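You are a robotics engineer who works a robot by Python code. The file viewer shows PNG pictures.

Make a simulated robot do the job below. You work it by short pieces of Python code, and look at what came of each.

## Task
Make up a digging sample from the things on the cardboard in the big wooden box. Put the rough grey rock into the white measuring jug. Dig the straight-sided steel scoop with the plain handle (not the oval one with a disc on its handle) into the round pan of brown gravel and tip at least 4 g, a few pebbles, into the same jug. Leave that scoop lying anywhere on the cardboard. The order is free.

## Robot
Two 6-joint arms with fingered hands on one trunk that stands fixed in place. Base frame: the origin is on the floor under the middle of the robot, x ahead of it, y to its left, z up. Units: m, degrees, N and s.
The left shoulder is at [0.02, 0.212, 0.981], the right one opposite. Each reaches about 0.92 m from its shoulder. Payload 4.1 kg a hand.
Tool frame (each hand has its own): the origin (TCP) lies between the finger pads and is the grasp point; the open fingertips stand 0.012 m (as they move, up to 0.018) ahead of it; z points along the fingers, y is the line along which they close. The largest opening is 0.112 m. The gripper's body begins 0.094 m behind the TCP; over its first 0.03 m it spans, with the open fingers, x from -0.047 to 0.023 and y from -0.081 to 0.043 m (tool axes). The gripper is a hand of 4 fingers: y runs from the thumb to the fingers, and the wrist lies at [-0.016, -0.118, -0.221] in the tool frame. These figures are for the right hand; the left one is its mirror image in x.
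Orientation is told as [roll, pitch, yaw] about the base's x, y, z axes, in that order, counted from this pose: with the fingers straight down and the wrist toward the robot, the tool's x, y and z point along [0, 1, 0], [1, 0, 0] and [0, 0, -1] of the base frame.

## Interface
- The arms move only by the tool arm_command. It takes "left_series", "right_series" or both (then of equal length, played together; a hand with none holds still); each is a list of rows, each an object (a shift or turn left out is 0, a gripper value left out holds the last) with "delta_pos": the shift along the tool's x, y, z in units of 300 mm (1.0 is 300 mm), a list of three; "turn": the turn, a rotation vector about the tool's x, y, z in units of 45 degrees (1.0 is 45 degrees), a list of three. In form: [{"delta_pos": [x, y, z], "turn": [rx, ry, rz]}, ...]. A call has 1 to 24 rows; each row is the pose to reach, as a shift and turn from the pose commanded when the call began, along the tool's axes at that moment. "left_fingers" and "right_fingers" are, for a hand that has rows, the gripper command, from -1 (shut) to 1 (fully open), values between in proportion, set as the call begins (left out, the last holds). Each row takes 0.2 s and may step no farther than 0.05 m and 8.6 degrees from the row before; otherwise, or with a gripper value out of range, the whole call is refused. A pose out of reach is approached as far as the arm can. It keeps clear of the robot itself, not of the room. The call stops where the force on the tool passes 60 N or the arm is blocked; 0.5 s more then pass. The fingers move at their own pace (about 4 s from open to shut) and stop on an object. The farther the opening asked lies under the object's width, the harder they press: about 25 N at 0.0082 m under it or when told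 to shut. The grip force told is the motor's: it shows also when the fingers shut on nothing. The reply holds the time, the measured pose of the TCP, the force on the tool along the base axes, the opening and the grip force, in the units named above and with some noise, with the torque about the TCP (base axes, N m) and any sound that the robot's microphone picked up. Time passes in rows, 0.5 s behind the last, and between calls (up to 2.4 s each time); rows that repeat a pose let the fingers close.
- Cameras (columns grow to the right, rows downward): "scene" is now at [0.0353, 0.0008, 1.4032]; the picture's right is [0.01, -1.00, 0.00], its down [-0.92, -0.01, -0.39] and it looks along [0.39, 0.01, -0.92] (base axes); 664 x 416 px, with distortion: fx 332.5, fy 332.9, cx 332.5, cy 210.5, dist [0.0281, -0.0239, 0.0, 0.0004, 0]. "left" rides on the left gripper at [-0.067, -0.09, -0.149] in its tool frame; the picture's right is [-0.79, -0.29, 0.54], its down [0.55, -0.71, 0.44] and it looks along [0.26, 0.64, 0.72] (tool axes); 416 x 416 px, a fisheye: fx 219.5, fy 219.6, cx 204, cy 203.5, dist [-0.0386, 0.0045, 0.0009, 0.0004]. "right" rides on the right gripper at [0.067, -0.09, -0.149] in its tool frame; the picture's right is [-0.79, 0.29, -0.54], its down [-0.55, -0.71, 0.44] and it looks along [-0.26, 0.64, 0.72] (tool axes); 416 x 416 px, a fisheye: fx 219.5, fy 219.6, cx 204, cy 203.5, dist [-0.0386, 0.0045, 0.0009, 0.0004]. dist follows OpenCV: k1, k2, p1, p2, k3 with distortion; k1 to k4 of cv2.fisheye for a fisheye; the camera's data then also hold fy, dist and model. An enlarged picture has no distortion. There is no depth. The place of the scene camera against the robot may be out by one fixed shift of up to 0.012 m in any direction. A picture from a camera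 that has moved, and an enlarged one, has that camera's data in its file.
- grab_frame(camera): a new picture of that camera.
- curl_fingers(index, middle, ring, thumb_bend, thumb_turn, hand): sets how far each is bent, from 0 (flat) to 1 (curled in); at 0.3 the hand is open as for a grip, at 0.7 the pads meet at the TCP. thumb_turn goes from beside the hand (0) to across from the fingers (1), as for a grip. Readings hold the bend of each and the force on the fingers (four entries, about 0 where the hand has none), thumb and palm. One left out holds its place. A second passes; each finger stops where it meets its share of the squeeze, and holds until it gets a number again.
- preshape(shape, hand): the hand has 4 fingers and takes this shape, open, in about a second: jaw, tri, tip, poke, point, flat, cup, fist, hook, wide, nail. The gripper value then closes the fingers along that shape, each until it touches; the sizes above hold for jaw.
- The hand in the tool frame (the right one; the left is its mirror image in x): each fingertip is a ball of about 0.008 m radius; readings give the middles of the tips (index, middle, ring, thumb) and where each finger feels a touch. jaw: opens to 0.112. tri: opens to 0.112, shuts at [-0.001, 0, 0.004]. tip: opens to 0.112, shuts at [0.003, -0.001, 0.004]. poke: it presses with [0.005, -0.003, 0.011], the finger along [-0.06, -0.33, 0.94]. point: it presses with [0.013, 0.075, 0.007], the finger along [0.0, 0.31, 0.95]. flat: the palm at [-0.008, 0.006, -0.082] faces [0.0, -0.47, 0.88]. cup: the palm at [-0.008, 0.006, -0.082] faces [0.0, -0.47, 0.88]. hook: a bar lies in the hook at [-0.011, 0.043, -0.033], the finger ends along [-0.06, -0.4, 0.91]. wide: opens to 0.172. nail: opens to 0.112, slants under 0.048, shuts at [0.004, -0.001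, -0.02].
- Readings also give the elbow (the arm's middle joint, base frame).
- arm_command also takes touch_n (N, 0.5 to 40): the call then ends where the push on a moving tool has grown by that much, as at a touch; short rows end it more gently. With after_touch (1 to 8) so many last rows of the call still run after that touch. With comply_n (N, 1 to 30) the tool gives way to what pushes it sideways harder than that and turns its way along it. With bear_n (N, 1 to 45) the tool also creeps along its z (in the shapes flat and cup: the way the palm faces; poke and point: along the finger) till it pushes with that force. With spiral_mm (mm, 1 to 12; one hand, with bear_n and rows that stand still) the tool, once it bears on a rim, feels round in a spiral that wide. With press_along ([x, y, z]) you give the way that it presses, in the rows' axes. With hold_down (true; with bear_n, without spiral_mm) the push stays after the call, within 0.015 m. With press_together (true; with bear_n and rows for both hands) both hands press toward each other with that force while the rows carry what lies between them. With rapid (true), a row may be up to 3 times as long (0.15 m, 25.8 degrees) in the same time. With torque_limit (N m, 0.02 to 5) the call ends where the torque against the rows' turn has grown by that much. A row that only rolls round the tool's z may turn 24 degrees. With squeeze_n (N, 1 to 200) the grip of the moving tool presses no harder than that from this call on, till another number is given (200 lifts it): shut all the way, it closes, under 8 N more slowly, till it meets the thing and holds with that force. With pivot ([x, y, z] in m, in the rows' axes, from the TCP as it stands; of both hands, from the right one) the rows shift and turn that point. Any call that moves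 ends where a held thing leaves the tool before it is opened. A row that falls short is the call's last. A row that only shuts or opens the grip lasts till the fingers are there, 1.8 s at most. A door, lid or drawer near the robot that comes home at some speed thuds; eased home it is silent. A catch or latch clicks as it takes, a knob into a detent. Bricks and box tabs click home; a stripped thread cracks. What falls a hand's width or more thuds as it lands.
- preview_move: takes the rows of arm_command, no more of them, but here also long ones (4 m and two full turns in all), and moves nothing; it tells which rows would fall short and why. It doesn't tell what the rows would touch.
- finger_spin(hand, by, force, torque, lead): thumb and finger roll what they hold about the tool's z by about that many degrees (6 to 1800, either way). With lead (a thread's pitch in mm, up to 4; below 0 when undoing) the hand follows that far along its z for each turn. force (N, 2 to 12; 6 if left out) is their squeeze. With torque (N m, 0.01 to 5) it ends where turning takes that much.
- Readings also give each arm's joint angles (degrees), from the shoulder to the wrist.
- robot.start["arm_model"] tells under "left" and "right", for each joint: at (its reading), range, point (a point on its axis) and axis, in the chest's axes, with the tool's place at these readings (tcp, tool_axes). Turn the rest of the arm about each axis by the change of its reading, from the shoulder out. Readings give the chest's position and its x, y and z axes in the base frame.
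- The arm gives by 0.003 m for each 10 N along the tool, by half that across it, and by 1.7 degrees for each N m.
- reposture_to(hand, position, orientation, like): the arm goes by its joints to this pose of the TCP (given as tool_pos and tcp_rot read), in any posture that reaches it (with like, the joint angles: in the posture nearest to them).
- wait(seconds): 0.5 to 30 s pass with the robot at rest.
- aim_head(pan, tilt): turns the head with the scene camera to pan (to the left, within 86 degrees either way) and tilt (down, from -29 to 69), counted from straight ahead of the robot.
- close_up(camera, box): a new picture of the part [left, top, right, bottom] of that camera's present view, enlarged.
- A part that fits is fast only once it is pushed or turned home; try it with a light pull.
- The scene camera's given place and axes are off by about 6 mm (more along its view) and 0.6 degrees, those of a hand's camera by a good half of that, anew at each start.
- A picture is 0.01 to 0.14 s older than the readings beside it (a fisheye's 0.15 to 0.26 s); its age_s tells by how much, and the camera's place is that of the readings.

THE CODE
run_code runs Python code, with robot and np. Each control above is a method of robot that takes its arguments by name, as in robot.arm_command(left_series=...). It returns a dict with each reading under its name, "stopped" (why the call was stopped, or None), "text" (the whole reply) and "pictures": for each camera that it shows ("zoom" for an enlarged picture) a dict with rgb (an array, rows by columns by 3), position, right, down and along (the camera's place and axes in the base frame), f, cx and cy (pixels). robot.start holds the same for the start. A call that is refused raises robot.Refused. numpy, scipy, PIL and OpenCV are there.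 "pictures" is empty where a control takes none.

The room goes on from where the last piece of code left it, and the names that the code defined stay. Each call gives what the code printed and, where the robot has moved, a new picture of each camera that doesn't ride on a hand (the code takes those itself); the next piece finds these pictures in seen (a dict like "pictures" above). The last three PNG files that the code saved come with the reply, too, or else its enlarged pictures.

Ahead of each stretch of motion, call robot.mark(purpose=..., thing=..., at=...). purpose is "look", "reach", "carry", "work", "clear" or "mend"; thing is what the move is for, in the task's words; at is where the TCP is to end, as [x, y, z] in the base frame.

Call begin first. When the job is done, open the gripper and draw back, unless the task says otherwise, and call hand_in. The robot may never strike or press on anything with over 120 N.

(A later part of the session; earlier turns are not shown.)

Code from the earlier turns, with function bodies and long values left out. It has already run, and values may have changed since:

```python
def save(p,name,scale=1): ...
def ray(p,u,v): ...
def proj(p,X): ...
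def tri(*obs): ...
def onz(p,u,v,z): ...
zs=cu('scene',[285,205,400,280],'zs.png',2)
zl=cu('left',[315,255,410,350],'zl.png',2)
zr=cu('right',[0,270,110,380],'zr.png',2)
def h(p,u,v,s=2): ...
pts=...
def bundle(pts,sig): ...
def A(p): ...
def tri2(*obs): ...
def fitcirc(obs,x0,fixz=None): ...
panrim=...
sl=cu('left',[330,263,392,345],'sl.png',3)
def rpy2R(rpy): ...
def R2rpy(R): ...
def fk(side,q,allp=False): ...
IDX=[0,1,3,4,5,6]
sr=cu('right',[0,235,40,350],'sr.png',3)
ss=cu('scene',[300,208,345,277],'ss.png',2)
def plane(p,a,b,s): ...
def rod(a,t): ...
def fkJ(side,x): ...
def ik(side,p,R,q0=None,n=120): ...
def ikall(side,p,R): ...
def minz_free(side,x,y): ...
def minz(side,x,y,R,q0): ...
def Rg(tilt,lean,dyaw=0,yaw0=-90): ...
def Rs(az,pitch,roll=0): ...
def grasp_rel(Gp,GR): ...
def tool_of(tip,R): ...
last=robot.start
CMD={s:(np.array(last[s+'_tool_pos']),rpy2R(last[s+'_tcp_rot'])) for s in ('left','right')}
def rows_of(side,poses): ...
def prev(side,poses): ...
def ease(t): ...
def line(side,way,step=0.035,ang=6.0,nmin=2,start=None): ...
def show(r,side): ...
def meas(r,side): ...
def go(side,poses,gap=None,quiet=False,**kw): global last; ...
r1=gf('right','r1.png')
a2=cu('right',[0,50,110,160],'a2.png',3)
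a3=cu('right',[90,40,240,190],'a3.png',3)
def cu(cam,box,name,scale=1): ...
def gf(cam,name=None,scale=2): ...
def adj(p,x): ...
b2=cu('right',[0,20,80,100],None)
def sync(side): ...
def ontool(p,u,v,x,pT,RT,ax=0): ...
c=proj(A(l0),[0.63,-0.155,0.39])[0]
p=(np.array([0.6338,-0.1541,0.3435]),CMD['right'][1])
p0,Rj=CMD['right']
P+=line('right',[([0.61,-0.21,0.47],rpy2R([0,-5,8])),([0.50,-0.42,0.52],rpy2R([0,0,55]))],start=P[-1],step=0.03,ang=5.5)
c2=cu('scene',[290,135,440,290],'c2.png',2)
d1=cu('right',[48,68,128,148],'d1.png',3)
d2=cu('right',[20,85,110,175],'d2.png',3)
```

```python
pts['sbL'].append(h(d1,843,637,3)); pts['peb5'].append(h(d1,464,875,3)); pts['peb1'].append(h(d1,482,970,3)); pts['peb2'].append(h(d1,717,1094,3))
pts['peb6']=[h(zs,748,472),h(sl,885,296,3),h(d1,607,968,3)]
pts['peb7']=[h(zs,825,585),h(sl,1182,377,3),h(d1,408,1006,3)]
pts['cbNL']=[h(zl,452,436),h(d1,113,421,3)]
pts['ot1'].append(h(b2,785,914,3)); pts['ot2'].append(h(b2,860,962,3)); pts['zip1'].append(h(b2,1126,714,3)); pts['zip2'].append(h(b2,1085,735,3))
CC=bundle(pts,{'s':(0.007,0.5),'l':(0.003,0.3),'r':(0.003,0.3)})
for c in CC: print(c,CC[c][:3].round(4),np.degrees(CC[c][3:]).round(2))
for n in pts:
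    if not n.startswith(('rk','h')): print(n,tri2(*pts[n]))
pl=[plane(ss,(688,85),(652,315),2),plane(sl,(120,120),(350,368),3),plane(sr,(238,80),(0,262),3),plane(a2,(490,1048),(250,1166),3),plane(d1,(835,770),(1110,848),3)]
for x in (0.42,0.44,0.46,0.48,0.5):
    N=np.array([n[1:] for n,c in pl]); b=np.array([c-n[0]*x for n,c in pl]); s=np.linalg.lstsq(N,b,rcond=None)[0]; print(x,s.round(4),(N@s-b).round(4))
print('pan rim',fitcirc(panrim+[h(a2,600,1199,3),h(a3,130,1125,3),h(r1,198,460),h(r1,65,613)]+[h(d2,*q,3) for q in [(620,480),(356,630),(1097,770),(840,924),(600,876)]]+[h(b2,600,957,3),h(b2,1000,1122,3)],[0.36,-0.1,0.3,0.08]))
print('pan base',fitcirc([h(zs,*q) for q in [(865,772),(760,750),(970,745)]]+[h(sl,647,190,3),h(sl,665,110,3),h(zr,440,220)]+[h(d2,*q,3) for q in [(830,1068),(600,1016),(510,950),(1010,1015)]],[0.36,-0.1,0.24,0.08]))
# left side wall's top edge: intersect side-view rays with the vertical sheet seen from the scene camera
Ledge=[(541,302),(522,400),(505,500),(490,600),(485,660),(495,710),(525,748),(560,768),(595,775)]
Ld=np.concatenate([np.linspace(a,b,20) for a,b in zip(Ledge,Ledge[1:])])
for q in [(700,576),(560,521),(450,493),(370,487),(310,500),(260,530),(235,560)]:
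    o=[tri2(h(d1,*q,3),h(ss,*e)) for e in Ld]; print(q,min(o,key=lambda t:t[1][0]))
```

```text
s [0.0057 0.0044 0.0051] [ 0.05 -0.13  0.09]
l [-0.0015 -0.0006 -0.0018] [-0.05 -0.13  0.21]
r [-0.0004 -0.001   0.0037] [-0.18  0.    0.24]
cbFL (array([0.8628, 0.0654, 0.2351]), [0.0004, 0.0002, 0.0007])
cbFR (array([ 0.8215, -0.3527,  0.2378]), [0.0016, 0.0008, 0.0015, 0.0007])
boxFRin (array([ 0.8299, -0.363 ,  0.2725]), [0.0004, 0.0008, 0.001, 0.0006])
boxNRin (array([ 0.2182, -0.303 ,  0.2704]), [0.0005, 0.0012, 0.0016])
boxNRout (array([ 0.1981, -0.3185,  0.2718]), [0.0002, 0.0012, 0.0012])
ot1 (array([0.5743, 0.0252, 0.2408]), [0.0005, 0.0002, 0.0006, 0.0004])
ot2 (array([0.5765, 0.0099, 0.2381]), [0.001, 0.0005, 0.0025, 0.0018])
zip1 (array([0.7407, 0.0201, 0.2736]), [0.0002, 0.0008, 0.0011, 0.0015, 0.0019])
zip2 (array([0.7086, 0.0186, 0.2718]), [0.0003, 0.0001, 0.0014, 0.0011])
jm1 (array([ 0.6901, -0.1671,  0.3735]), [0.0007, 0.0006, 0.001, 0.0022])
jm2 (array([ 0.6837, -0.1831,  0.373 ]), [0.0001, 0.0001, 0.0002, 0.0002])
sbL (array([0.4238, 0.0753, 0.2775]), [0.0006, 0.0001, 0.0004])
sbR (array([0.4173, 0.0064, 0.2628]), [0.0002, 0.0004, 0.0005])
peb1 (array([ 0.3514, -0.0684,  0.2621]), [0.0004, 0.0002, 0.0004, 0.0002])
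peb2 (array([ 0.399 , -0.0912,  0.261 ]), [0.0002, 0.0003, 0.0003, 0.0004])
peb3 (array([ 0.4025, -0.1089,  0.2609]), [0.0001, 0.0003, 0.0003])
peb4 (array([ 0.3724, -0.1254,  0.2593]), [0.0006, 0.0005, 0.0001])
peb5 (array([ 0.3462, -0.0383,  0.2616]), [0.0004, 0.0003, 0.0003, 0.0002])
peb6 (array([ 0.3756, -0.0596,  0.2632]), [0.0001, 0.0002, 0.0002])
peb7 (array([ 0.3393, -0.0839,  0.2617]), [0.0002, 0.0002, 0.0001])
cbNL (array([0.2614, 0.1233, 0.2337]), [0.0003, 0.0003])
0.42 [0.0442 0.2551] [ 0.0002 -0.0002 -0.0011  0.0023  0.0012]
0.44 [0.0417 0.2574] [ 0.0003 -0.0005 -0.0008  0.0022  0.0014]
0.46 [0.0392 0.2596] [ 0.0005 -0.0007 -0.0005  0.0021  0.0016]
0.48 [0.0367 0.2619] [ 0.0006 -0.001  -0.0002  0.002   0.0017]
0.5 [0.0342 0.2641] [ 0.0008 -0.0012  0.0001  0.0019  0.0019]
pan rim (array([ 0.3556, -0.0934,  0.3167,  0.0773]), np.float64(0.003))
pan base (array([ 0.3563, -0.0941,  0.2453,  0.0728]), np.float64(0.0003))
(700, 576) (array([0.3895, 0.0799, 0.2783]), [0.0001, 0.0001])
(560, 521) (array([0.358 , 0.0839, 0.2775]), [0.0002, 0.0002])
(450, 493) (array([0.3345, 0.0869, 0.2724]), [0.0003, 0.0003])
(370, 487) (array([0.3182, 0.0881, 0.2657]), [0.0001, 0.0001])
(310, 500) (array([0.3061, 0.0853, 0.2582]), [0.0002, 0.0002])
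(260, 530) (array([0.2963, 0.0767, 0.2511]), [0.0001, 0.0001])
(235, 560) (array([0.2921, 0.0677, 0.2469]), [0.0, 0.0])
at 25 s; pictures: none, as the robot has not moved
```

```python
def track(side,poses,q0=None,pr=True):
    q=np.array(last[side+'_joint angles'] if q0 is None else q0,float); out=[]
    for p,R in poses:
        q,e=ik(side,np.array(p,float),R,q); out.append((q,e))
        if pr: print(np.array(p).round(3),q[IDX],e)
    return out
sync('left')
for tilt in (-8,-10,-12,-14,-16):
    print(tilt,[minz('left',0.4445,0.041,Rg(tilt,lean),[10,105,0,68,-80,-15,-25])[0] for lean in (4,6,8,10,12)])
RG=Rg(-12,8); GP=np.array([0.4445,0.041,0.259])
PA=line('left',[([0.47,0.075,0.43],Rg(-14,0,22)),(GP+[0,0,0.045],RG)],step=0.032,ang=5.5)
_=track('left',PA+[(GP+[0,0,0.02],RG),(GP,RG)])
print(prev('left',PA+[(GP+[0,0,dz],RG) for dz in (0.02,0.002,0,-0.002,-0.004)])['text'],len(PA))
```

```text
-8 [0.2687, 0.2659, 0.2637, 0.2622, 0.2619]
-10 [0.2644, 0.2622, 0.2609, 0.2606, 0.2612]
-12 [0.2619, 0.2603, 0.2597, 0.26, 0.2609]
-14 [0.2603, 0.2594, 0.2591, 0.2597, 0.2609]
-16 [0.2597, 0.2591, 0.2591, 0.26, 0.2612]
[0.547 0.149 0.673] [ -5.7  55.8 108.2  29.8 -22.6 -46.9] 0.0
[0.542 0.145 0.661] [ -5.5  57.3 110.6  21.3 -25.3 -41.9] 0.0
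[0.535 0.14  0.646] [ -4.9  59.2 112.7  13.3 -28.4 -38.6] 0.0
[0.529 0.134 0.629] [ -3.9  61.5 114.4   6.  -31.5 -37.1] 0.0
[0.521 0.128 0.609] [ -2.6  64.3 115.3  -0.7 -34.5 -37.3] 0.0
[0.514 0.121 0.586] [ -1.1  67.6 115.4  -6.8 -36.9 -38.9] 0.0
[0.506 0.113 0.561] [  0.5  71.1 114.6 -12.6 -38.6 -41.3] 0.0
[0.498 0.105 0.535] [  2.3  74.9 113.1 -18.2 -39.5 -44.4] 0.0
[0.49  0.097 0.507] [  4.   78.9 110.7 -23.6 -39.5 -47.6] 0.0
[0.483 0.089 0.479] [  5.7  83.  107.5 -29.  -38.7 -50.6] 0.0
[0.475 0.081 0.451] [  7.3  87.1 103.8 -34.5 -37.2 -53.2] 0.0
[0.468 0.073 0.423] [  8.2  91.   99.5 -38.8 -34.6 -55.4] 0.0
[0.462 0.065 0.395] [  7.3  94.9  94.3 -39.7 -29.9 -57.5] 0.0
[0.456 0.058 0.368] [  6.4  99.   88.8 -41.  -25.4 -58.9] 0.0
[0.452 0.051 0.343] [  5.7 102.9  83.2 -42.9 -21.1 -59.3] 0.0
[0.448 0.046 0.321] [  5.2 106.6  77.9 -45.7 -17.4 -58.6] 0.0
[0.444 0.041 0.304] [  4.9 109.7  73.5 -49.1 -14.4 -57. ] 0.0
[0.444 0.041 0.279] [  7.2 114.2  66.9 -58.  -13.2 -50.2] 0.0
[0.444 0.041 0.259] [  9.6 118.   61.  -68.3 -12.2 -42.1] 0.0007
left hand would fall short: row 22 (row 22: joint 2 at its end (1 is at the shoulder); short by 0.004 m and 0.0 degrees; no clear posture reaches the last pose from here)
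left fingertips at the last pose, as now bent (base frame): [[0.429, -0.019, 0.24], [0.451, -0.022, 0.244], [0.473, -0.025, 0.253], [0.451, 0.105, 0.262]] 17
at 28 s; pictures: scene
```

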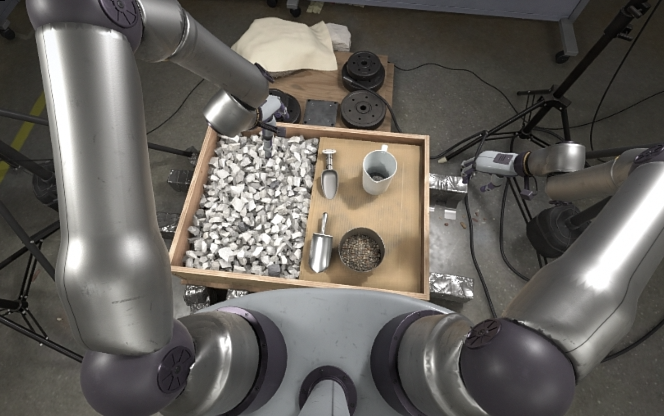

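```python
S_R0=Rs(174,0,-11.5); S_tip0=np.array([0.290,0.060,0.2395]); PAN=np.array([0.356,-0.094])
gp,gR=grasp_rel(GP,RG); print(gp,gR.round(3))
def pan_pose(az,s,z,pitch,roll=0,lat=0):
    d=np.array([np.cos(np.radians(az)),np.sin(np.radians(az))]); n=np.array([-d[1],d[0]])
    return tool_of([*(PAN+s*d+lat*n),z],Rs(az,pitch,roll))
for roll in (-16,-8,0):
  print('roll',roll)
  for az in range(105,160,10):
    row=[]
    for s,pitch,z in ((-0.02,47,0.265),(0.005,46,0.24),(0.06,31,0.24),(0.05,5,0.315),(0.04,-12,0.36)):
        q,e=ik('left',*pan_pose(az,s,z,pitch,roll),[-20,110,0,60,-90,-50,-60])
        row.append('%s %.4f'%(q[[1,4,5,6]].round(0),e))
    print(az,' | '.join(row))
```

```text
[-0.15563967 -0.00119654  0.01965605] [[-0.978 -0.02  -0.207]
 [-0.033  0.998  0.059]
 [ 0.205  0.064 -0.977]]
roll -16
105 [117. -94. -41. -81.] 0.0000 | [118. -96. -38. -83.] 0.0073 | [ 118. -105.  -27.  -67.] 0.0011 | [ 118. -163.  -28.   13.] 0.0212 | [114. -96.  -2. -38.] 0.0787
115 [116. -74. -43. -92.] 0.0000 | [118. -77. -41. -93.] 0.0040 | [117. -78. -29. -83.] 0.0000 | [ 118. -157.  -24.   15.] 0.0170 | [ 114. -106.   -4.  -23.] 0.0750
125 [116. -58. -48. -98.] 0.0000 | [ 118.  -60.  -46. -100.] 0.0041 | [117. -57. -33. -92.] 0.0000 | [ 118. -150.  -20.   16.] 0.0117 | [ 118. -164.  -29.   37.] 0.0555
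135 [ 117.  -43.  -53. -101.] 0.0000 | [ 118.  -45.  -51. -103.] 0.0069 | [118. -42. -38. -96.] 0.0000 | [ 118. -143.  -17.   17.] 0.0051 | [ 118. -164.  -28.   45.] 0.0492
145 [ 117.  -31.  -58. -102.] 0.0000 | [ 118.  -32.  -56. -103.] 0.0116 | [118. -29. -42. -96.] 0.0022 | [ 116. -111.  -10.   -4.] 0.0000 | [ 118. -164.  -27.   52.] 0.0421
155 [ 118.  -19.  -62. -101.] 0.0021 | [ 118.  -21.  -60. -101.] 0.0174 | [118. -18. -46. -95.] 0.0074 | [115. -61.  -8. -39.] 0.0000 | [ 118. -164.  -26.   59.] 0.0338
roll -8
105 [ 118. -114.  -44.  -63.] 0.0104 | [ 118. -114.  -41.  -66.] 0.0199 | [ 118. -127.  -32.  -47.] 0.0171 | [ 118. -160.  -35.   10.] 0.0342 | [ 118. -164.  -36.   24.] 0.0705
115 [118. -99. -44. -71.] 0.0023 | [118. -98. -41. -75.] 0.0122 | [ 118. -108.  -31.  -58.] 0.0077 | [ 118. -153.  -31.   11.] 0.0282 | [ 118. -164.  -36.   32.] 0.0640
125 [117. -80. -45. -82.] 0.0000 | [118. -80. -43. -85.] 0.0072 | [118. -86. -32. -70.] 0.0007 | [ 118. -146.  -28.   11.] 0.0208 | [ 118. -164.  -35.   39.] 0.0576
135 [116. -62. -49. -91.] 0.0000 | [118. -63. -48. -92.] 0.0056 | [118. -64. -36. -81.] 0.0000 | [ 118. -137.  -24.   10.] 0.0119 | [ 118. -162.  -33.   44.] 0.0509
145 [116. -47. -54. -95.] 0.0000 | [118. -49. -53. -97.] 0.0073 | [118. -48. -41. -87.] 0.0000 | [ 118. -127.  -21.    8.] 0.0017 | [ 118. -158.  -31.   46.] 0.0425
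155 [117. -34. -60. -97.] 0.0000 | [118. -36. -58. -98.] 0.0115 | [118. -34. -46. -89.] 0.0025 | [115. -86. -16. -22.] 0.0000 | [ 118. -154.  -28.   49.] 0.0323
roll 0
105 [ 118. -125.  -48.  -52.] 0.0276 | [ 118. -126.  -45.  -54.] 0.0364 | [ 118. -138.  -38.  -36.] 0.0353 | [ 118. -158.  -40.    8.] 0.0496 | [ 118. -164.  -42.   26.] 0.0784
115 [ 118. -113.  -47.  -58.] 0.0177 | [ 118. -113.  -43.  -61.] 0.0265 | [ 118. -124.  -36.  -43.] 0.0247 | [ 118. -151.  -37.    8.] 0.0422 | [ 118. -164.  -42.   33.] 0.0723
125 [118. -99. -46. -66.] 0.0083 | [118. -98. -44. -70.] 0.0178 | [ 118. -108.  -35.  -52.] 0.0146 | [ 118. -143.  -34.    8.] 0.0332 | [ 118. -159.  -39.   35.] 0.0656
135 [118. -84. -48. -75.] 0.0007 | [118. -82. -46. -79.] 0.0115 | [118. -89. -36. -63.] 0.0065 | [ 118. -134.  -31.    6.] 0.0228 | [ 118. -154.  -36.   36.] 0.0570
145 [117. -66. -52. -85.] 0.0000 | [118. -66. -50. -87.] 0.0087 | [118. -69. -39. -74.] 0.0023 | [ 118. -124.  -28.    3.] 0.0110 | [ 118. -148.  -34.   38.] 0.0466
155 [117. -51. -57. -91.] 0.0000 | [118. -52. -56. -92.] 0.0096 | [118. -52. -45. -81.] 0.0025 | [ 117. -108.  -25.   -5.] 0.0000 | [ 118. -142.  -31.   38.] 0.0345
at 28 s; pictures: none, as the robot has not moved
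```

```python
def pp(az,s,z,pitch,roll=0,lat=0):
    d=np.array([np.cos(np.radians(az)),np.sin(np.radians(az))]); n=np.array([-d[1],d[0]])
    return [*(PAN+s*d+lat*n),z,az,pitch,roll]
def T(k): return tool_of(k[:3],Rs(*k[3:]))
keys=[[*S_tip0,174,0,-11.5],[0.295,0.05,0.34,172,5,-10],[0.35,-0.08,0.34,148,36,-8],pp(140,-0.015,0.268,46,-8),pp(140,0.01,0.249,42,-8),pp(140,0.035,0.244,36,-8),pp(140,0.058,0.244,31,-8),pp(143,0.064,0.27,20,-8),pp(150,0.064,0.30,8,-6),pp(162,0.06,0.335,0,-3),pp(185,0.05,0.39,-8,0),[0.40,-0.12,0.43,225,-8,0],[0.52,-0.14,0.43,255,-8,0],[0.615,-0.15,0.41,262,0,0],[0.62,-0.14,0.39,245,20,5],[0.62,-0.14,0.385,230,45,10]]
dense=[np.array(a)+(np.array(b)-np.array(a))*t for a,b in zip(keys,keys[1:]) for t in (0.33,0.67,1)]
o=track('left',[T(k) for k in dense],q0=[9.6,118,0,61,-68,-12,-42],pr=False)
for k,(q,e) in zip(dense,o): print(k[:3].round(3),k[3:].round(0),q[IDX],e)
print(prev('left',[PA[8],PA[-1]]+[T(k) for k in keys])['text'])
```

```text
[0.292 0.057 0.273] [173.   2. -11.] [  5.2 111.2  71.8 -49.1 -15.7 -58.5] 0.0
[0.293 0.053 0.307] [173.   3. -10.] [  2.1 105.1  81.3 -39.5 -19.6 -66.8] 0.0
[0.295 0.05  0.34 ] [172.   5. -10.] [ -0.4  99.7  89.4 -34.2 -23.3 -71.2] 0.0
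[0.313 0.007 0.34 ] [164.  15.  -9.] [ -7.7 100.1  92.4 -30.5 -32.7 -79.8] 0.0
[ 0.332 -0.037  0.34 ] [156.  26.  -9.] [-13.1 101.2  94.1 -31.9 -41.8 -86. ] 0.0
[ 0.35 -0.08  0.34] [148.  36.  -8.] [-15.9 102.9  94.1 -37.2 -49.5 -91. ] 0.0
[ 0.356 -0.088  0.316] [145.  39.  -8.] [-14.  106.8  89.8 -41.6 -50.6 -92.6] 0.0
[ 0.362 -0.096  0.292] [143.  43.  -8.] [-11.5 111.1  84.4 -47.2 -51.1 -93.6] 0.0
[ 0.367 -0.104  0.268] [140.  46.  -8.] [ -8.6 115.5  78.  -53.8 -51.2 -93.4] 0.0
[ 0.361 -0.098  0.262] [140.  45.  -8.] [ -8.1 116.2  77.4 -54.1 -50.  -92.8] 0.0
[ 0.355 -0.093  0.255] [140.  43.  -8.] [ -7.6 116.8  76.7 -54.5 -48.7 -92.2] 0.0
[ 0.348 -0.088  0.249] [140.  42.  -8.] [ -7.1 117.5  75.9 -55.  -47.5 -91.5] 0.0
[ 0.342 -0.082  0.247] [140.  40.  -8.] [ -7.3 117.4  75.9 -54.9 -45.8 -90.3] 0.0
[ 0.336 -0.077  0.246] [140.  38.  -8.] [ -7.4 117.4  75.8 -54.9 -44.  -89. ] 0.0
[ 0.329 -0.072  0.244] [140.  36.  -8.] [ -7.5 117.4  75.5 -55.1 -42.2 -87.7] 0.0
[ 0.323 -0.067  0.244] [140.  34.  -8.] [ -7.6 117.2  75.8 -55.  -40.9 -86.8] 0.0
[ 0.317 -0.062  0.244] [140.  33.  -8.] [ -7.6 117.1  76.  -55.  -39.5 -85.9] 0.0
[ 0.312 -0.057  0.244] [140.  31.  -8.] [ -7.7 117.   76.2 -55.1 -38.2 -84.9] 0.0
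[ 0.309 -0.056  0.253] [141.  27.  -8.] [ -9.6 116.1  75.5 -54.7 -34.9 -80.3] 0.0
[ 0.307 -0.056  0.261] [142.  24.  -8.] [-11.1 115.4  74.5 -55.6 -31.4 -74.8] 0.0
[ 0.305 -0.055  0.27 ] [143.  20.  -8.] [-12.  115.   73.2 -57.9 -27.9 -68.4] 0.0
[ 0.303 -0.058  0.28 ] [145.  16.  -7.] [-12.2 114.8  71.1 -62.9 -24.6 -59. ] 0.0
[ 0.302 -0.06   0.29 ] [148.  12.  -7.] [-11.6 114.8  68.6 -71.3 -21.6 -46.8] 0.0
[ 0.301 -0.062  0.3  ] [150.   8.  -6.] [-10.1 115.3  65.5 -83.6 -19.5 -31.6] 0.0
[ 0.3   -0.066  0.312] [154.   5.  -5.] [ -9.3 114.5  65.1 -86.8 -19.2 -24.3] 0.0
[ 0.299 -0.071  0.323] [158.   3.  -4.] [ -8.4 113.7  64.9 -89.7 -19.1 -17.2] 0.0
[ 0.299 -0.075  0.335] [162.   0.  -3.] [ -7.4 112.9  65.  -91.7 -19.2 -11.1] 0.0
[ 0.301 -0.083  0.353] [170.  -3.  -2.] [ -7.9 110.   69.3 -79.2 -19.4 -15.3] 0.0
[ 0.304 -0.091  0.372] [177.  -5.  -1.] [ -8.  107.2  73.6 -67.  -20.5 -19.1] 0.0
[ 0.306 -0.098  0.39 ] [185.  -8.   0.] [ -7.9 104.5  77.9 -56.2 -22.5 -22.2] 0.0
[ 0.337 -0.105  0.403] [198.  -8.   0.] [ -8.1 101.4  80.9 -36.3 -25.5 -30.2] 0.0
[ 0.369 -0.113  0.417] [212.  -8.   0.] [ -8.6  98.8  83.8 -18.6 -29.7 -35.2] 0.0
[ 0.4  -0.12  0.43] [225.  -8.   0.] [ -9.8  96.8  86.2  -3.4 -34.6 -37.1] 0.0
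[ 0.44  -0.127  0.43 ] [235.  -8.   0.] [-10.5  97.5  82.    7.3 -34.4 -37.8] 0.0
[ 0.48  -0.133  0.43 ] [245.  -8.   0.] [-11.7  98.5  76.6  20.  -33.8 -40.2] 0.0
[ 0.52 -0.14  0.43] [255.  -8.   0.] [-12.9  99.9  69.9  34.5 -33.  -45.1] 0.0
[ 0.551 -0.143  0.423] [257.  -5.   0.] [-13.1 101.8  59.9  47.9 -29.6 -59.2] 0.0
[ 0.584 -0.147  0.417] [260.  -3.   0.] [-12.6 104.7  47.9  64.4 -27.6 -77.7] 0.0
[ 0.615 -0.15   0.41 ] [262.   0.   0.] [-11.7 109.   33.8  82.4 -27.8 -98.5] 0.0
[ 0.617 -0.147  0.403] [256.   7.   2.] [ -13.2  110.2   30.5   80.   -29.3 -104.5] 0.0
[ 0.618 -0.143  0.397] [251.  13.   3.] [ -14.9  111.7   28.    74.9  -30.3 -107.8] 0.0
[ 0.62 -0.14  0.39] [245.  20.   5.] [ -16.6  113.1   26.7   67.3  -31.3 -108.1] 0.0
[ 0.62  -0.14   0.388] [240.  28.   7.] [ -19.8  113.6   29.3   57.1  -35.9 -104.8] 0.0
[ 0.62  -0.14   0.387] [235.  37.   8.] [ -22.7  114.3   32.8   46.6  -41.5 -101.6] 0.0
[ 0.62  -0.14   0.385] [230.  45.  10.] [-24.8 115.3  36.5  36.7 -47.7 -99.3] 0.0
every row is in reach
left fingertips at the last pose, as now bent (base frame): [[0.719, -0.113, 0.508], [0.726, -0.103, 0.527], [0.73, -0.094, 0.548], [0.639, -0.014, 0.496]]
at 30 s; pictures: scene
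```

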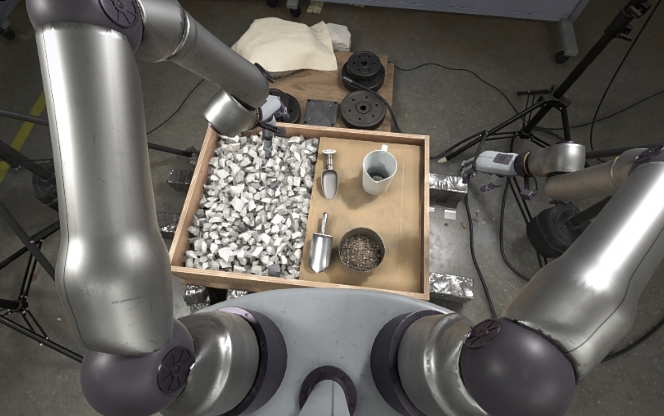

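```python
robot.mark(purpose='reach',thing='straight-sided steel scoop with the plain handle',at=[float(v) for v in GP])
r=go('left',PA,gap=0.042)
l1=gf('left','l1.png')
e1=cu('right',[60,60,140,140],'e1.png',3)
c=proj(A(l1),[0.44,0.041,0.258])[0]; print(c)
e2=cu('left',[c[0]-60,c[1]-60,min(416,c[0]+60),min(416,c[1]+60)],'e2.png',3)
```

```text
t 33.8 stopped None
  left_tool_pos [0.4435, 0.0423, 0.304]
  left_tcp_rot [12.3, 8.0, -94.8]
  left_force [0.4, 0.5, -0.8]
  left_wrist_torque [-0.02, -0.02, 0.01]
  left_finger_gap 0.0418
  left_gripper_force 0.0
  left_shape jaw
  left_bend [0.55, 0.55, 0.55, 0.55, 1.0]
  left_finger forces [0.0, 0.0, 0.0, 0.0, 0.0, 0.1]
  left_fingertips [[-0.0091, 0.0277, 0.0047], [0.0118, 0.0289, 0.0042], [0.0308, 0.0293, 0.0002], [0.0001, -0.0298, 0.003]]
  left_joint angles [4.8, 109.6, 0.0, 73.6, -48.3, -14.4, -58.0]
  left joints allow a turn about the tool's z of [0.0, -60.0]
  cmd [0.4445 0.041  0.304 ] [ 12.1   7.8 -94.8]
[239.0898642  245.71230844]
at 35 s; pictures: scene, l1.png, e1.png, e2.png
```

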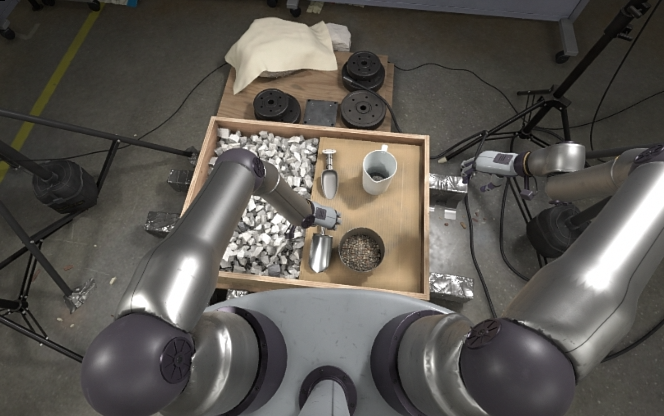

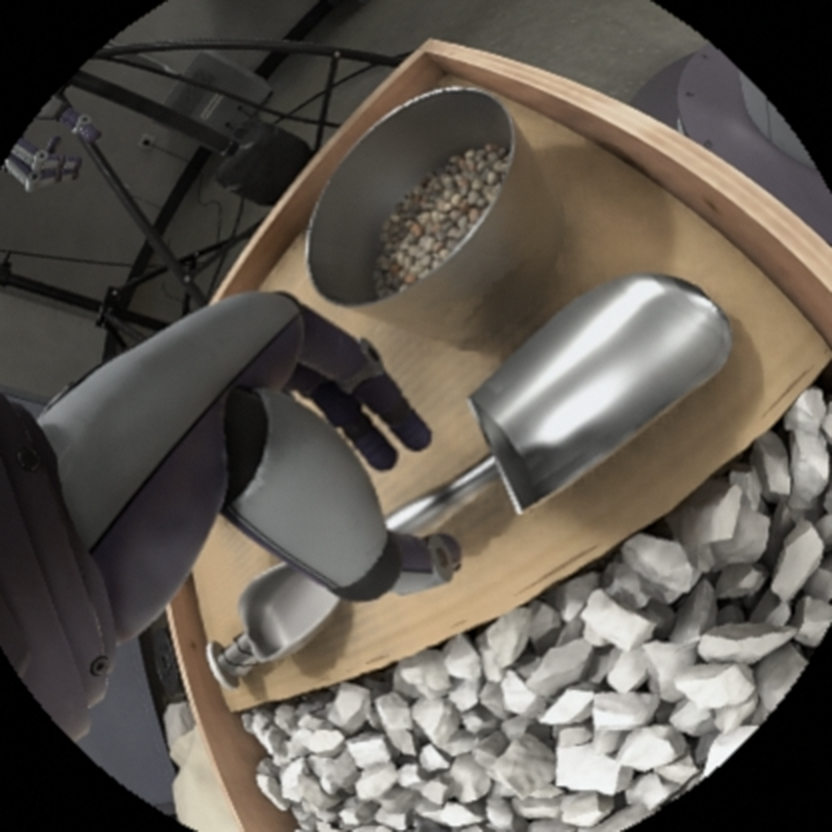

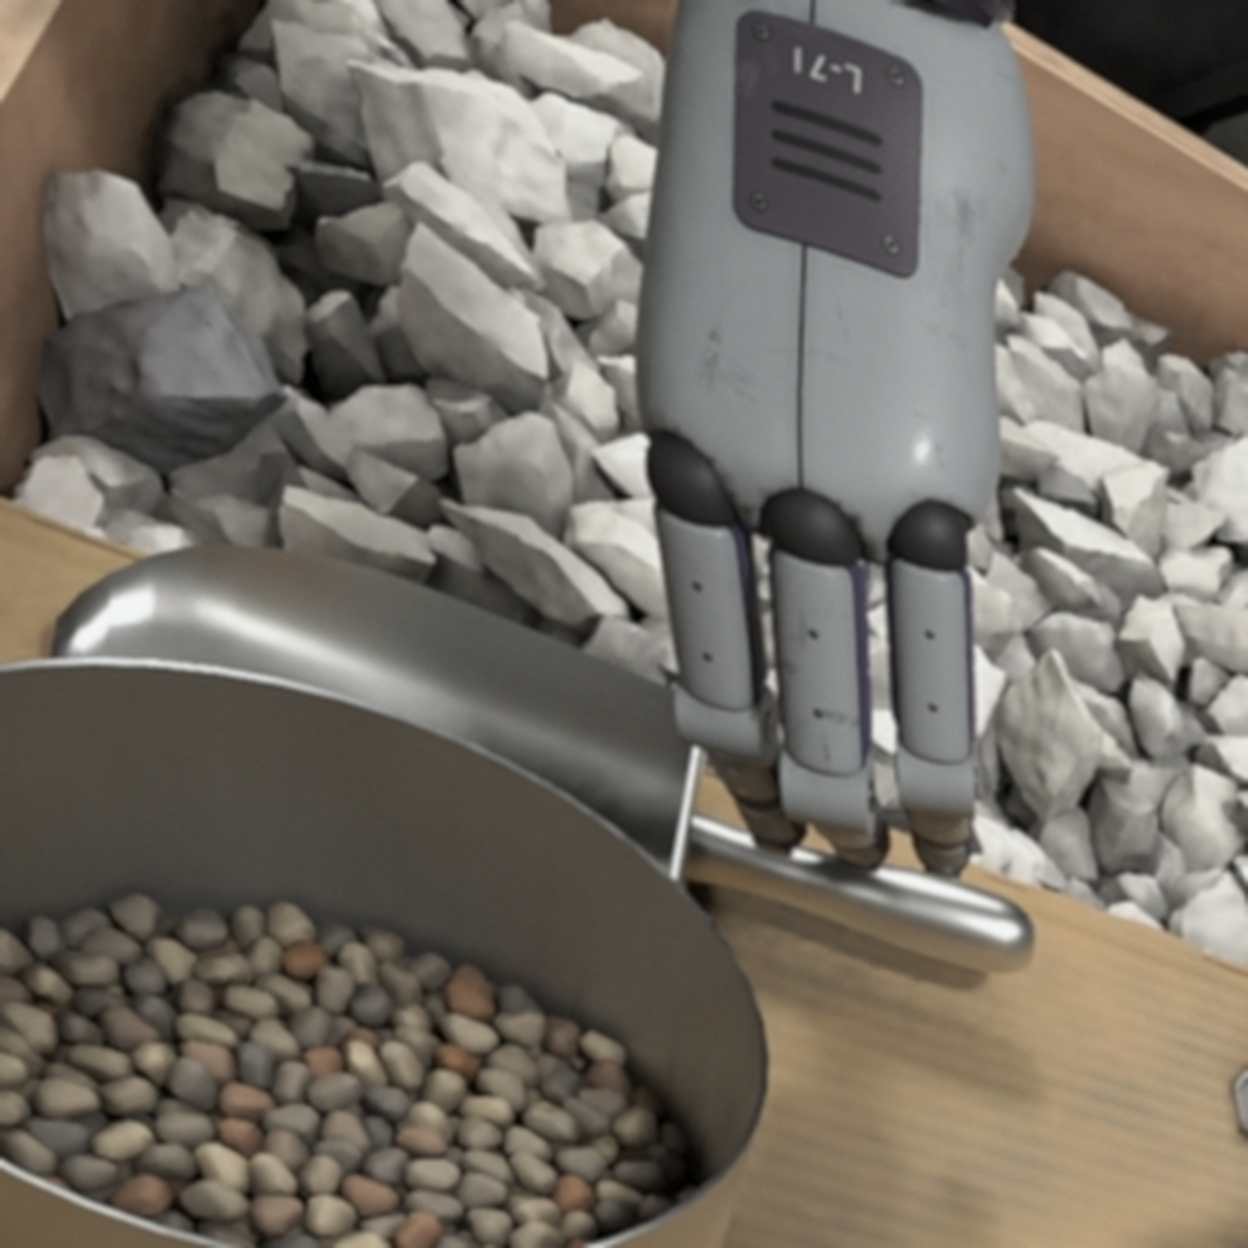

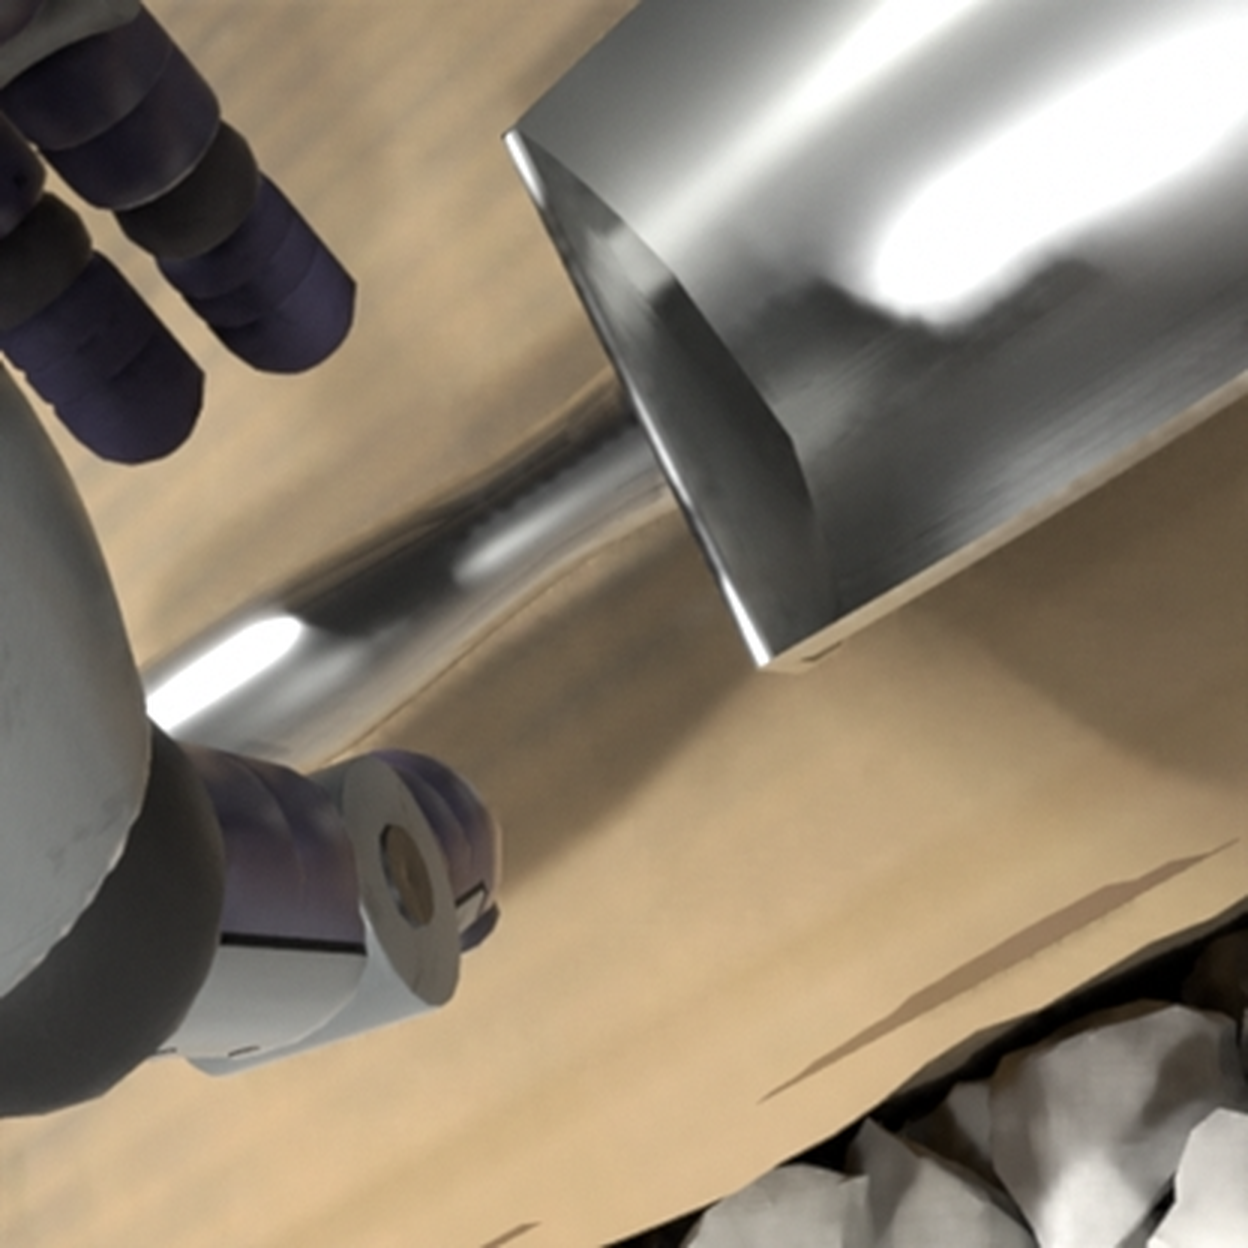

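```python
pts['sbL'].append(h(e2,764,667,3)); pts['sbR'].append(h(e2,508,132,3))
pts['boxNRout'].append(h(l1,430,40)); pts['cbFL'].append(h(l1,229,712))
CC=bundle(pts,{'s':(0.007,0.5),'l':(0.003,0.3),'r':(0.003,0.3)})
for c in CC: print(c,CC[c][:3].round(4),np.degrees(CC[c][3:]).round(2))
for n in ('sbL','sbR','boxNRout','cbFL','peb1'): print(n,tri2(*pts[n]))
pl=[plane(ss,(688,85),(652,315),2),plane(sl,(120,120),(350,368),3),plane(sr,(238,80),(0,262),3),plane(a2,(490,1048),(250,1166),3),plane(d1,(835,770),(1110,848),3),plane(e2,(645,437),(265,692),3)]
for x in (0.42,0.44,0.46,0.48,0.5):
    N=np.array([n[1:] for n,c in pl]); b=np.array([c-n[0]*x for n,c in pl]); s=np.linalg.lstsq(N,b,rcond=None)[0]; print(x,s.round(4),(N@s-b).round(4))
pT,RT=meas(last,'left'); FT=pT+np.array(last['left_fingertips'])@RT.T
print(FT.round(4)); print((proj(A(e2),FT)+0.5)*3-0.5); print((proj(A(e1),FT)+0.5)*3-0.5)
e3=cu('left',[225,115,385,275],'e3.png',3)
```

```text
s [0.0078 0.0084 0.0059] [ 0.1  -0.22 -0.13]
l [ 0.0015  0.0032 -0.003 ] [-0.13 -0.28 -0.18]
r [0.     0.0021 0.0037] [ 0.05 -0.19  0.16]
sbL (array([0.4209, 0.0742, 0.2771]), [0.0009, 0.0002, 0.0007, 0.0003])
sbR (array([0.4145, 0.0053, 0.2639]), [0.0009, 0.0002, 0.0006, 0.0006])
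boxNRout (array([ 0.1966, -0.3197,  0.2707]), [0.0004, 0.001, 0.0016, 0.0014])
cbFL (array([0.8576, 0.0656, 0.237 ]), [0.001, 0.0015, 0.0002, 0.0025])
peb1 (array([ 0.3492, -0.0695,  0.2612]), [0.0006, 0.0005, 0.0005, 0.0004])
0.42 [0.0423 0.2561] [-0.0005 -0.0007 -0.0013  0.0022  0.0005 -0.001 ]
0.44 [0.04   0.2582] [-0.0002 -0.0009 -0.001   0.0021  0.0007 -0.0009]
0.46 [0.0377 0.2603] [ 0.     -0.0011 -0.0007  0.0019  0.0009 -0.0008]
0.48 [0.0354 0.2624] [ 0.0003 -0.0012 -0.0004  0.0018  0.0011 -0.0007]
0.5 [0.0331 0.2645] [ 0.0005 -0.0014 -0.0001  0.0016  0.0013 -0.0005]
[[0.4334 0.0165 0.2937]
 [0.4535 0.013  0.2984]
 [0.471  0.01   0.3062]
 [0.4467 0.072  0.3053]]
[[287.58096216 269.77898703]
 [126.7672401  363.54531619]
 [-31.21021532 438.46301822]
 [387.15509005 816.01648509]]
[[763.40799238 815.15297547]
 [853.02347683 836.88774196]
 [931.67200085 843.55628339]
 [824.90918347 657.32630117]]
at 37 s; pictures: e3.png
```

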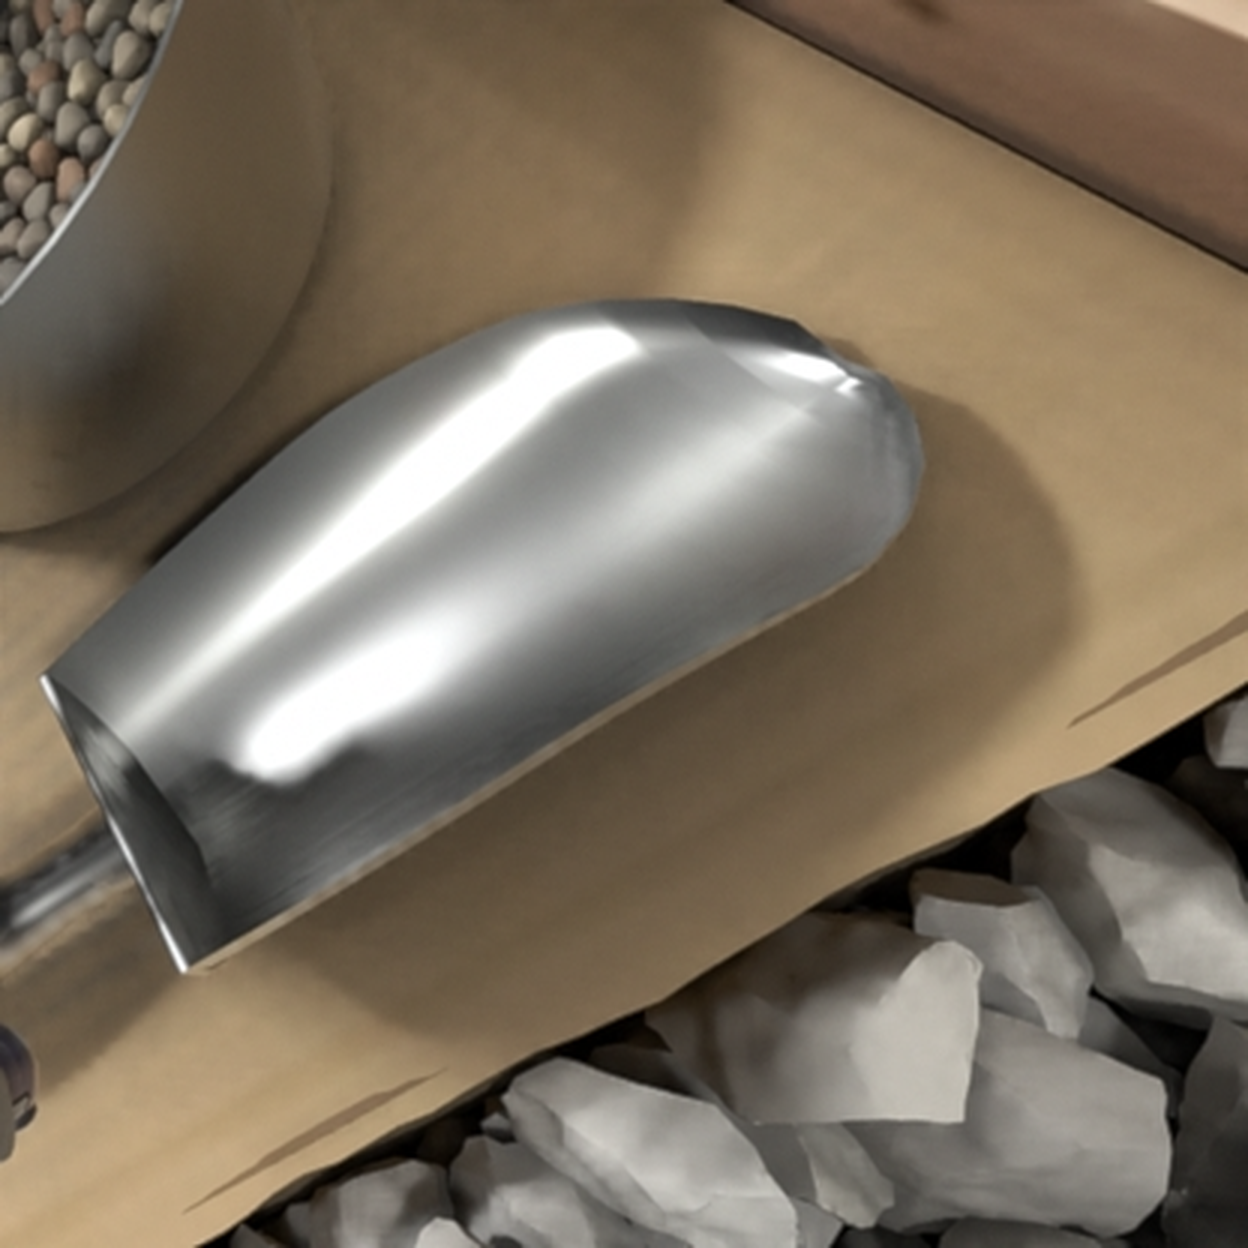

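```python
sync('left')
GP=np.array([0.4425,0.0405,0.2575]); RG=Rg(-12,7.5)
robot.mark(purpose='reach',thing='straight-sided steel scoop with the plain handle',at=[float(v) for v in GP])
r=go('left',line('left',[(GP,RG)],step=0.012),gap=0.036)
e2=cu('left',[170,175,290,295],'e2.png',2)
if np.linalg.norm(r['left_force'])<3:
    r=go('left',[CMD['left']]*2,gap=0.0)
e4=cu('left',[170,175,290,295],'e4.png',2)
e1=cu('right',[70,70,135,135],'e1.png',2)
```

```text
t 38.7 stopped None
  left_tool_pos [0.443, 0.0414, 0.2592]
  left_tcp_rot [12.2, 7.6, -94.8]
  left_force [-0.8, -0.7, 0.1]
  left_wrist_torque [0.0, 0.01, 0.03]
  left_finger_gap 0.0381
  left_gripper_force 0.1
  left_shape jaw
  left_bend [0.57, 0.57, 0.57, 0.56, 1.0]
  left_finger forces [0.0, 0.1, 0.0, 0.1, 0.1, 0.0]
  left_fingertips [[-0.0079, 0.0239, 0.004], [0.0112, 0.026, 0.0039], [0.032, 0.0261, -0.0004], [0.0006, -0.0273, 0.0028]]
  left_joint angles [9.6, 117.9, 0.0, 61.4, -67.6, -12.7, -42.8]
  left joints allow a turn about the tool's z of [0.0, 0.0]
  cmd [0.4425 0.0405 0.2575] [ 12.1   7.3 -94.9]
t 41.7 stopped None
  left_tool_pos [0.4426, 0.0413, 0.259]
  left_tcp_rot [11.8, 7.4, -94.8]
  left_force [-0.3, -0.5, 0.2]
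  left_mean force [-0.07, -0.04, 0.05]
  left_wrist_torque [0.03, -0.02, 0.04]
  left_finger_gap 0.0044
  left_gripper_force 25.2
  left_shape jaw
  left_bend [0.7, 0.7, 0.7, 0.63, 1.0]
  left_finger forces [14.1, 6.7, 1.2, 0.0, 22.1, 0.0]
  left_fingertips [[-0.0063, 0.0066, 0.005], [0.0109, 0.0072, 0.0038], [0.0293, 0.0079, -0.0007], [-0.0013, -0.0177, 0.003]]
  left_touch [[-0.0071, 0.0022, 0.0013], [0.0113, 0.0027, 0.0023], [0.029, 0.0014, 0.0005], [0.001, -0.013, 0.0018]]
  left_joint angles [9.9, 118.0, 0.0, 61.2, -70.4, -12.4, -40.1]
  left joints allow a turn about the tool's z of [0.0, 0.0]
  cmd [0.4425 0.0405 0.2575] [ 12.1   7.3 -94.9]
at 42 s; pictures: scene, e2.png, e4.png, e1.png
```

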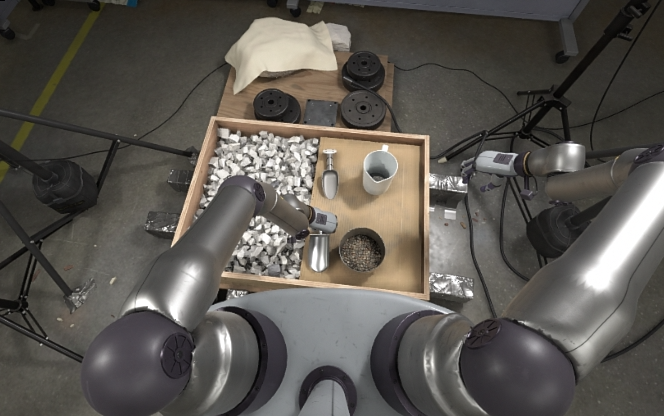

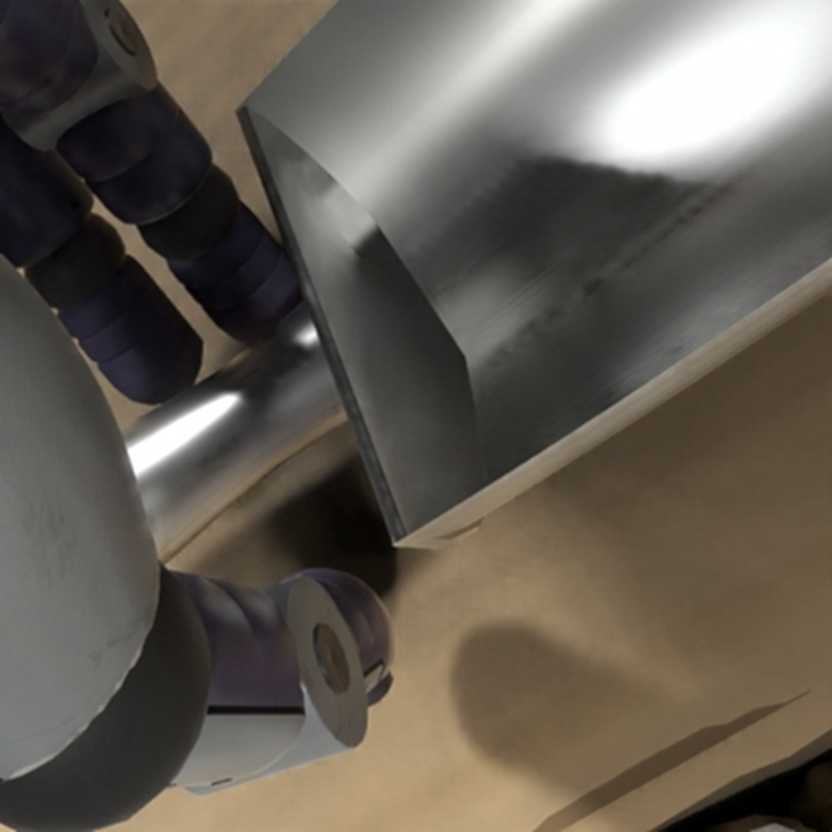

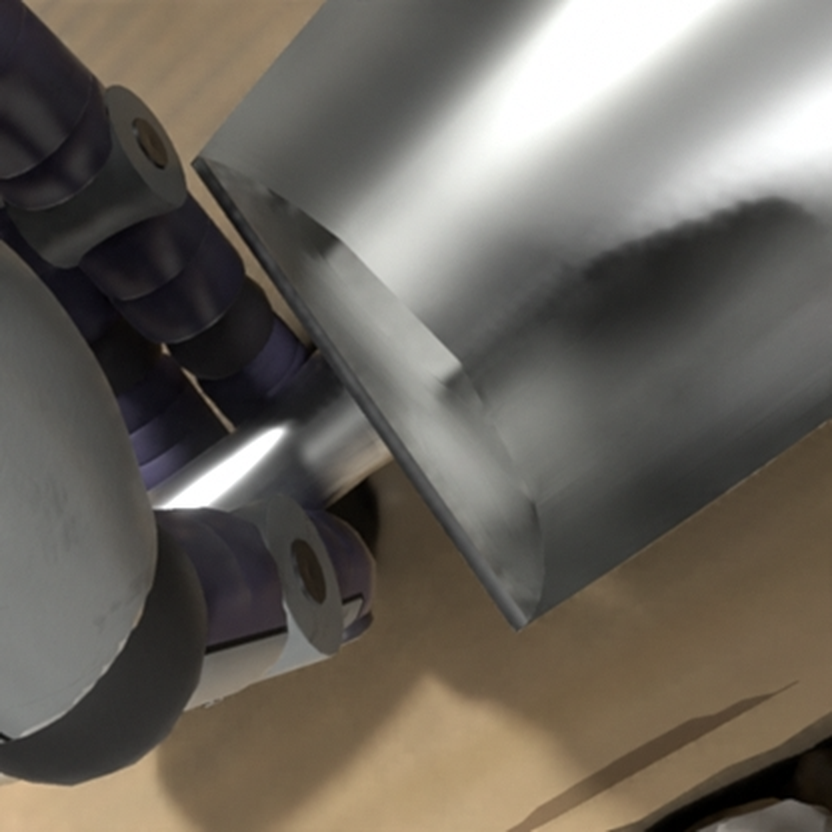

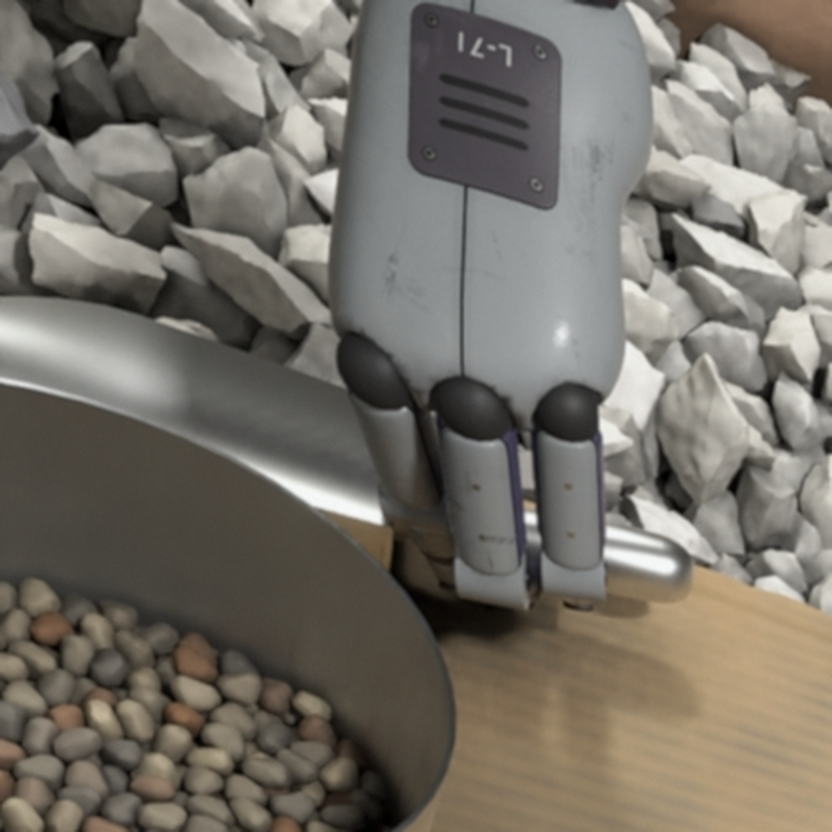

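```python
l2=gf('left','l2.png')
e5=cu('left',[200,70,390,270],'e5.png',3)
e6=cu('scene',[285,205,400,280],'e6.png',2)
```

```text
at 46 s; pictures: l2.png, e5.png, e6.png
```

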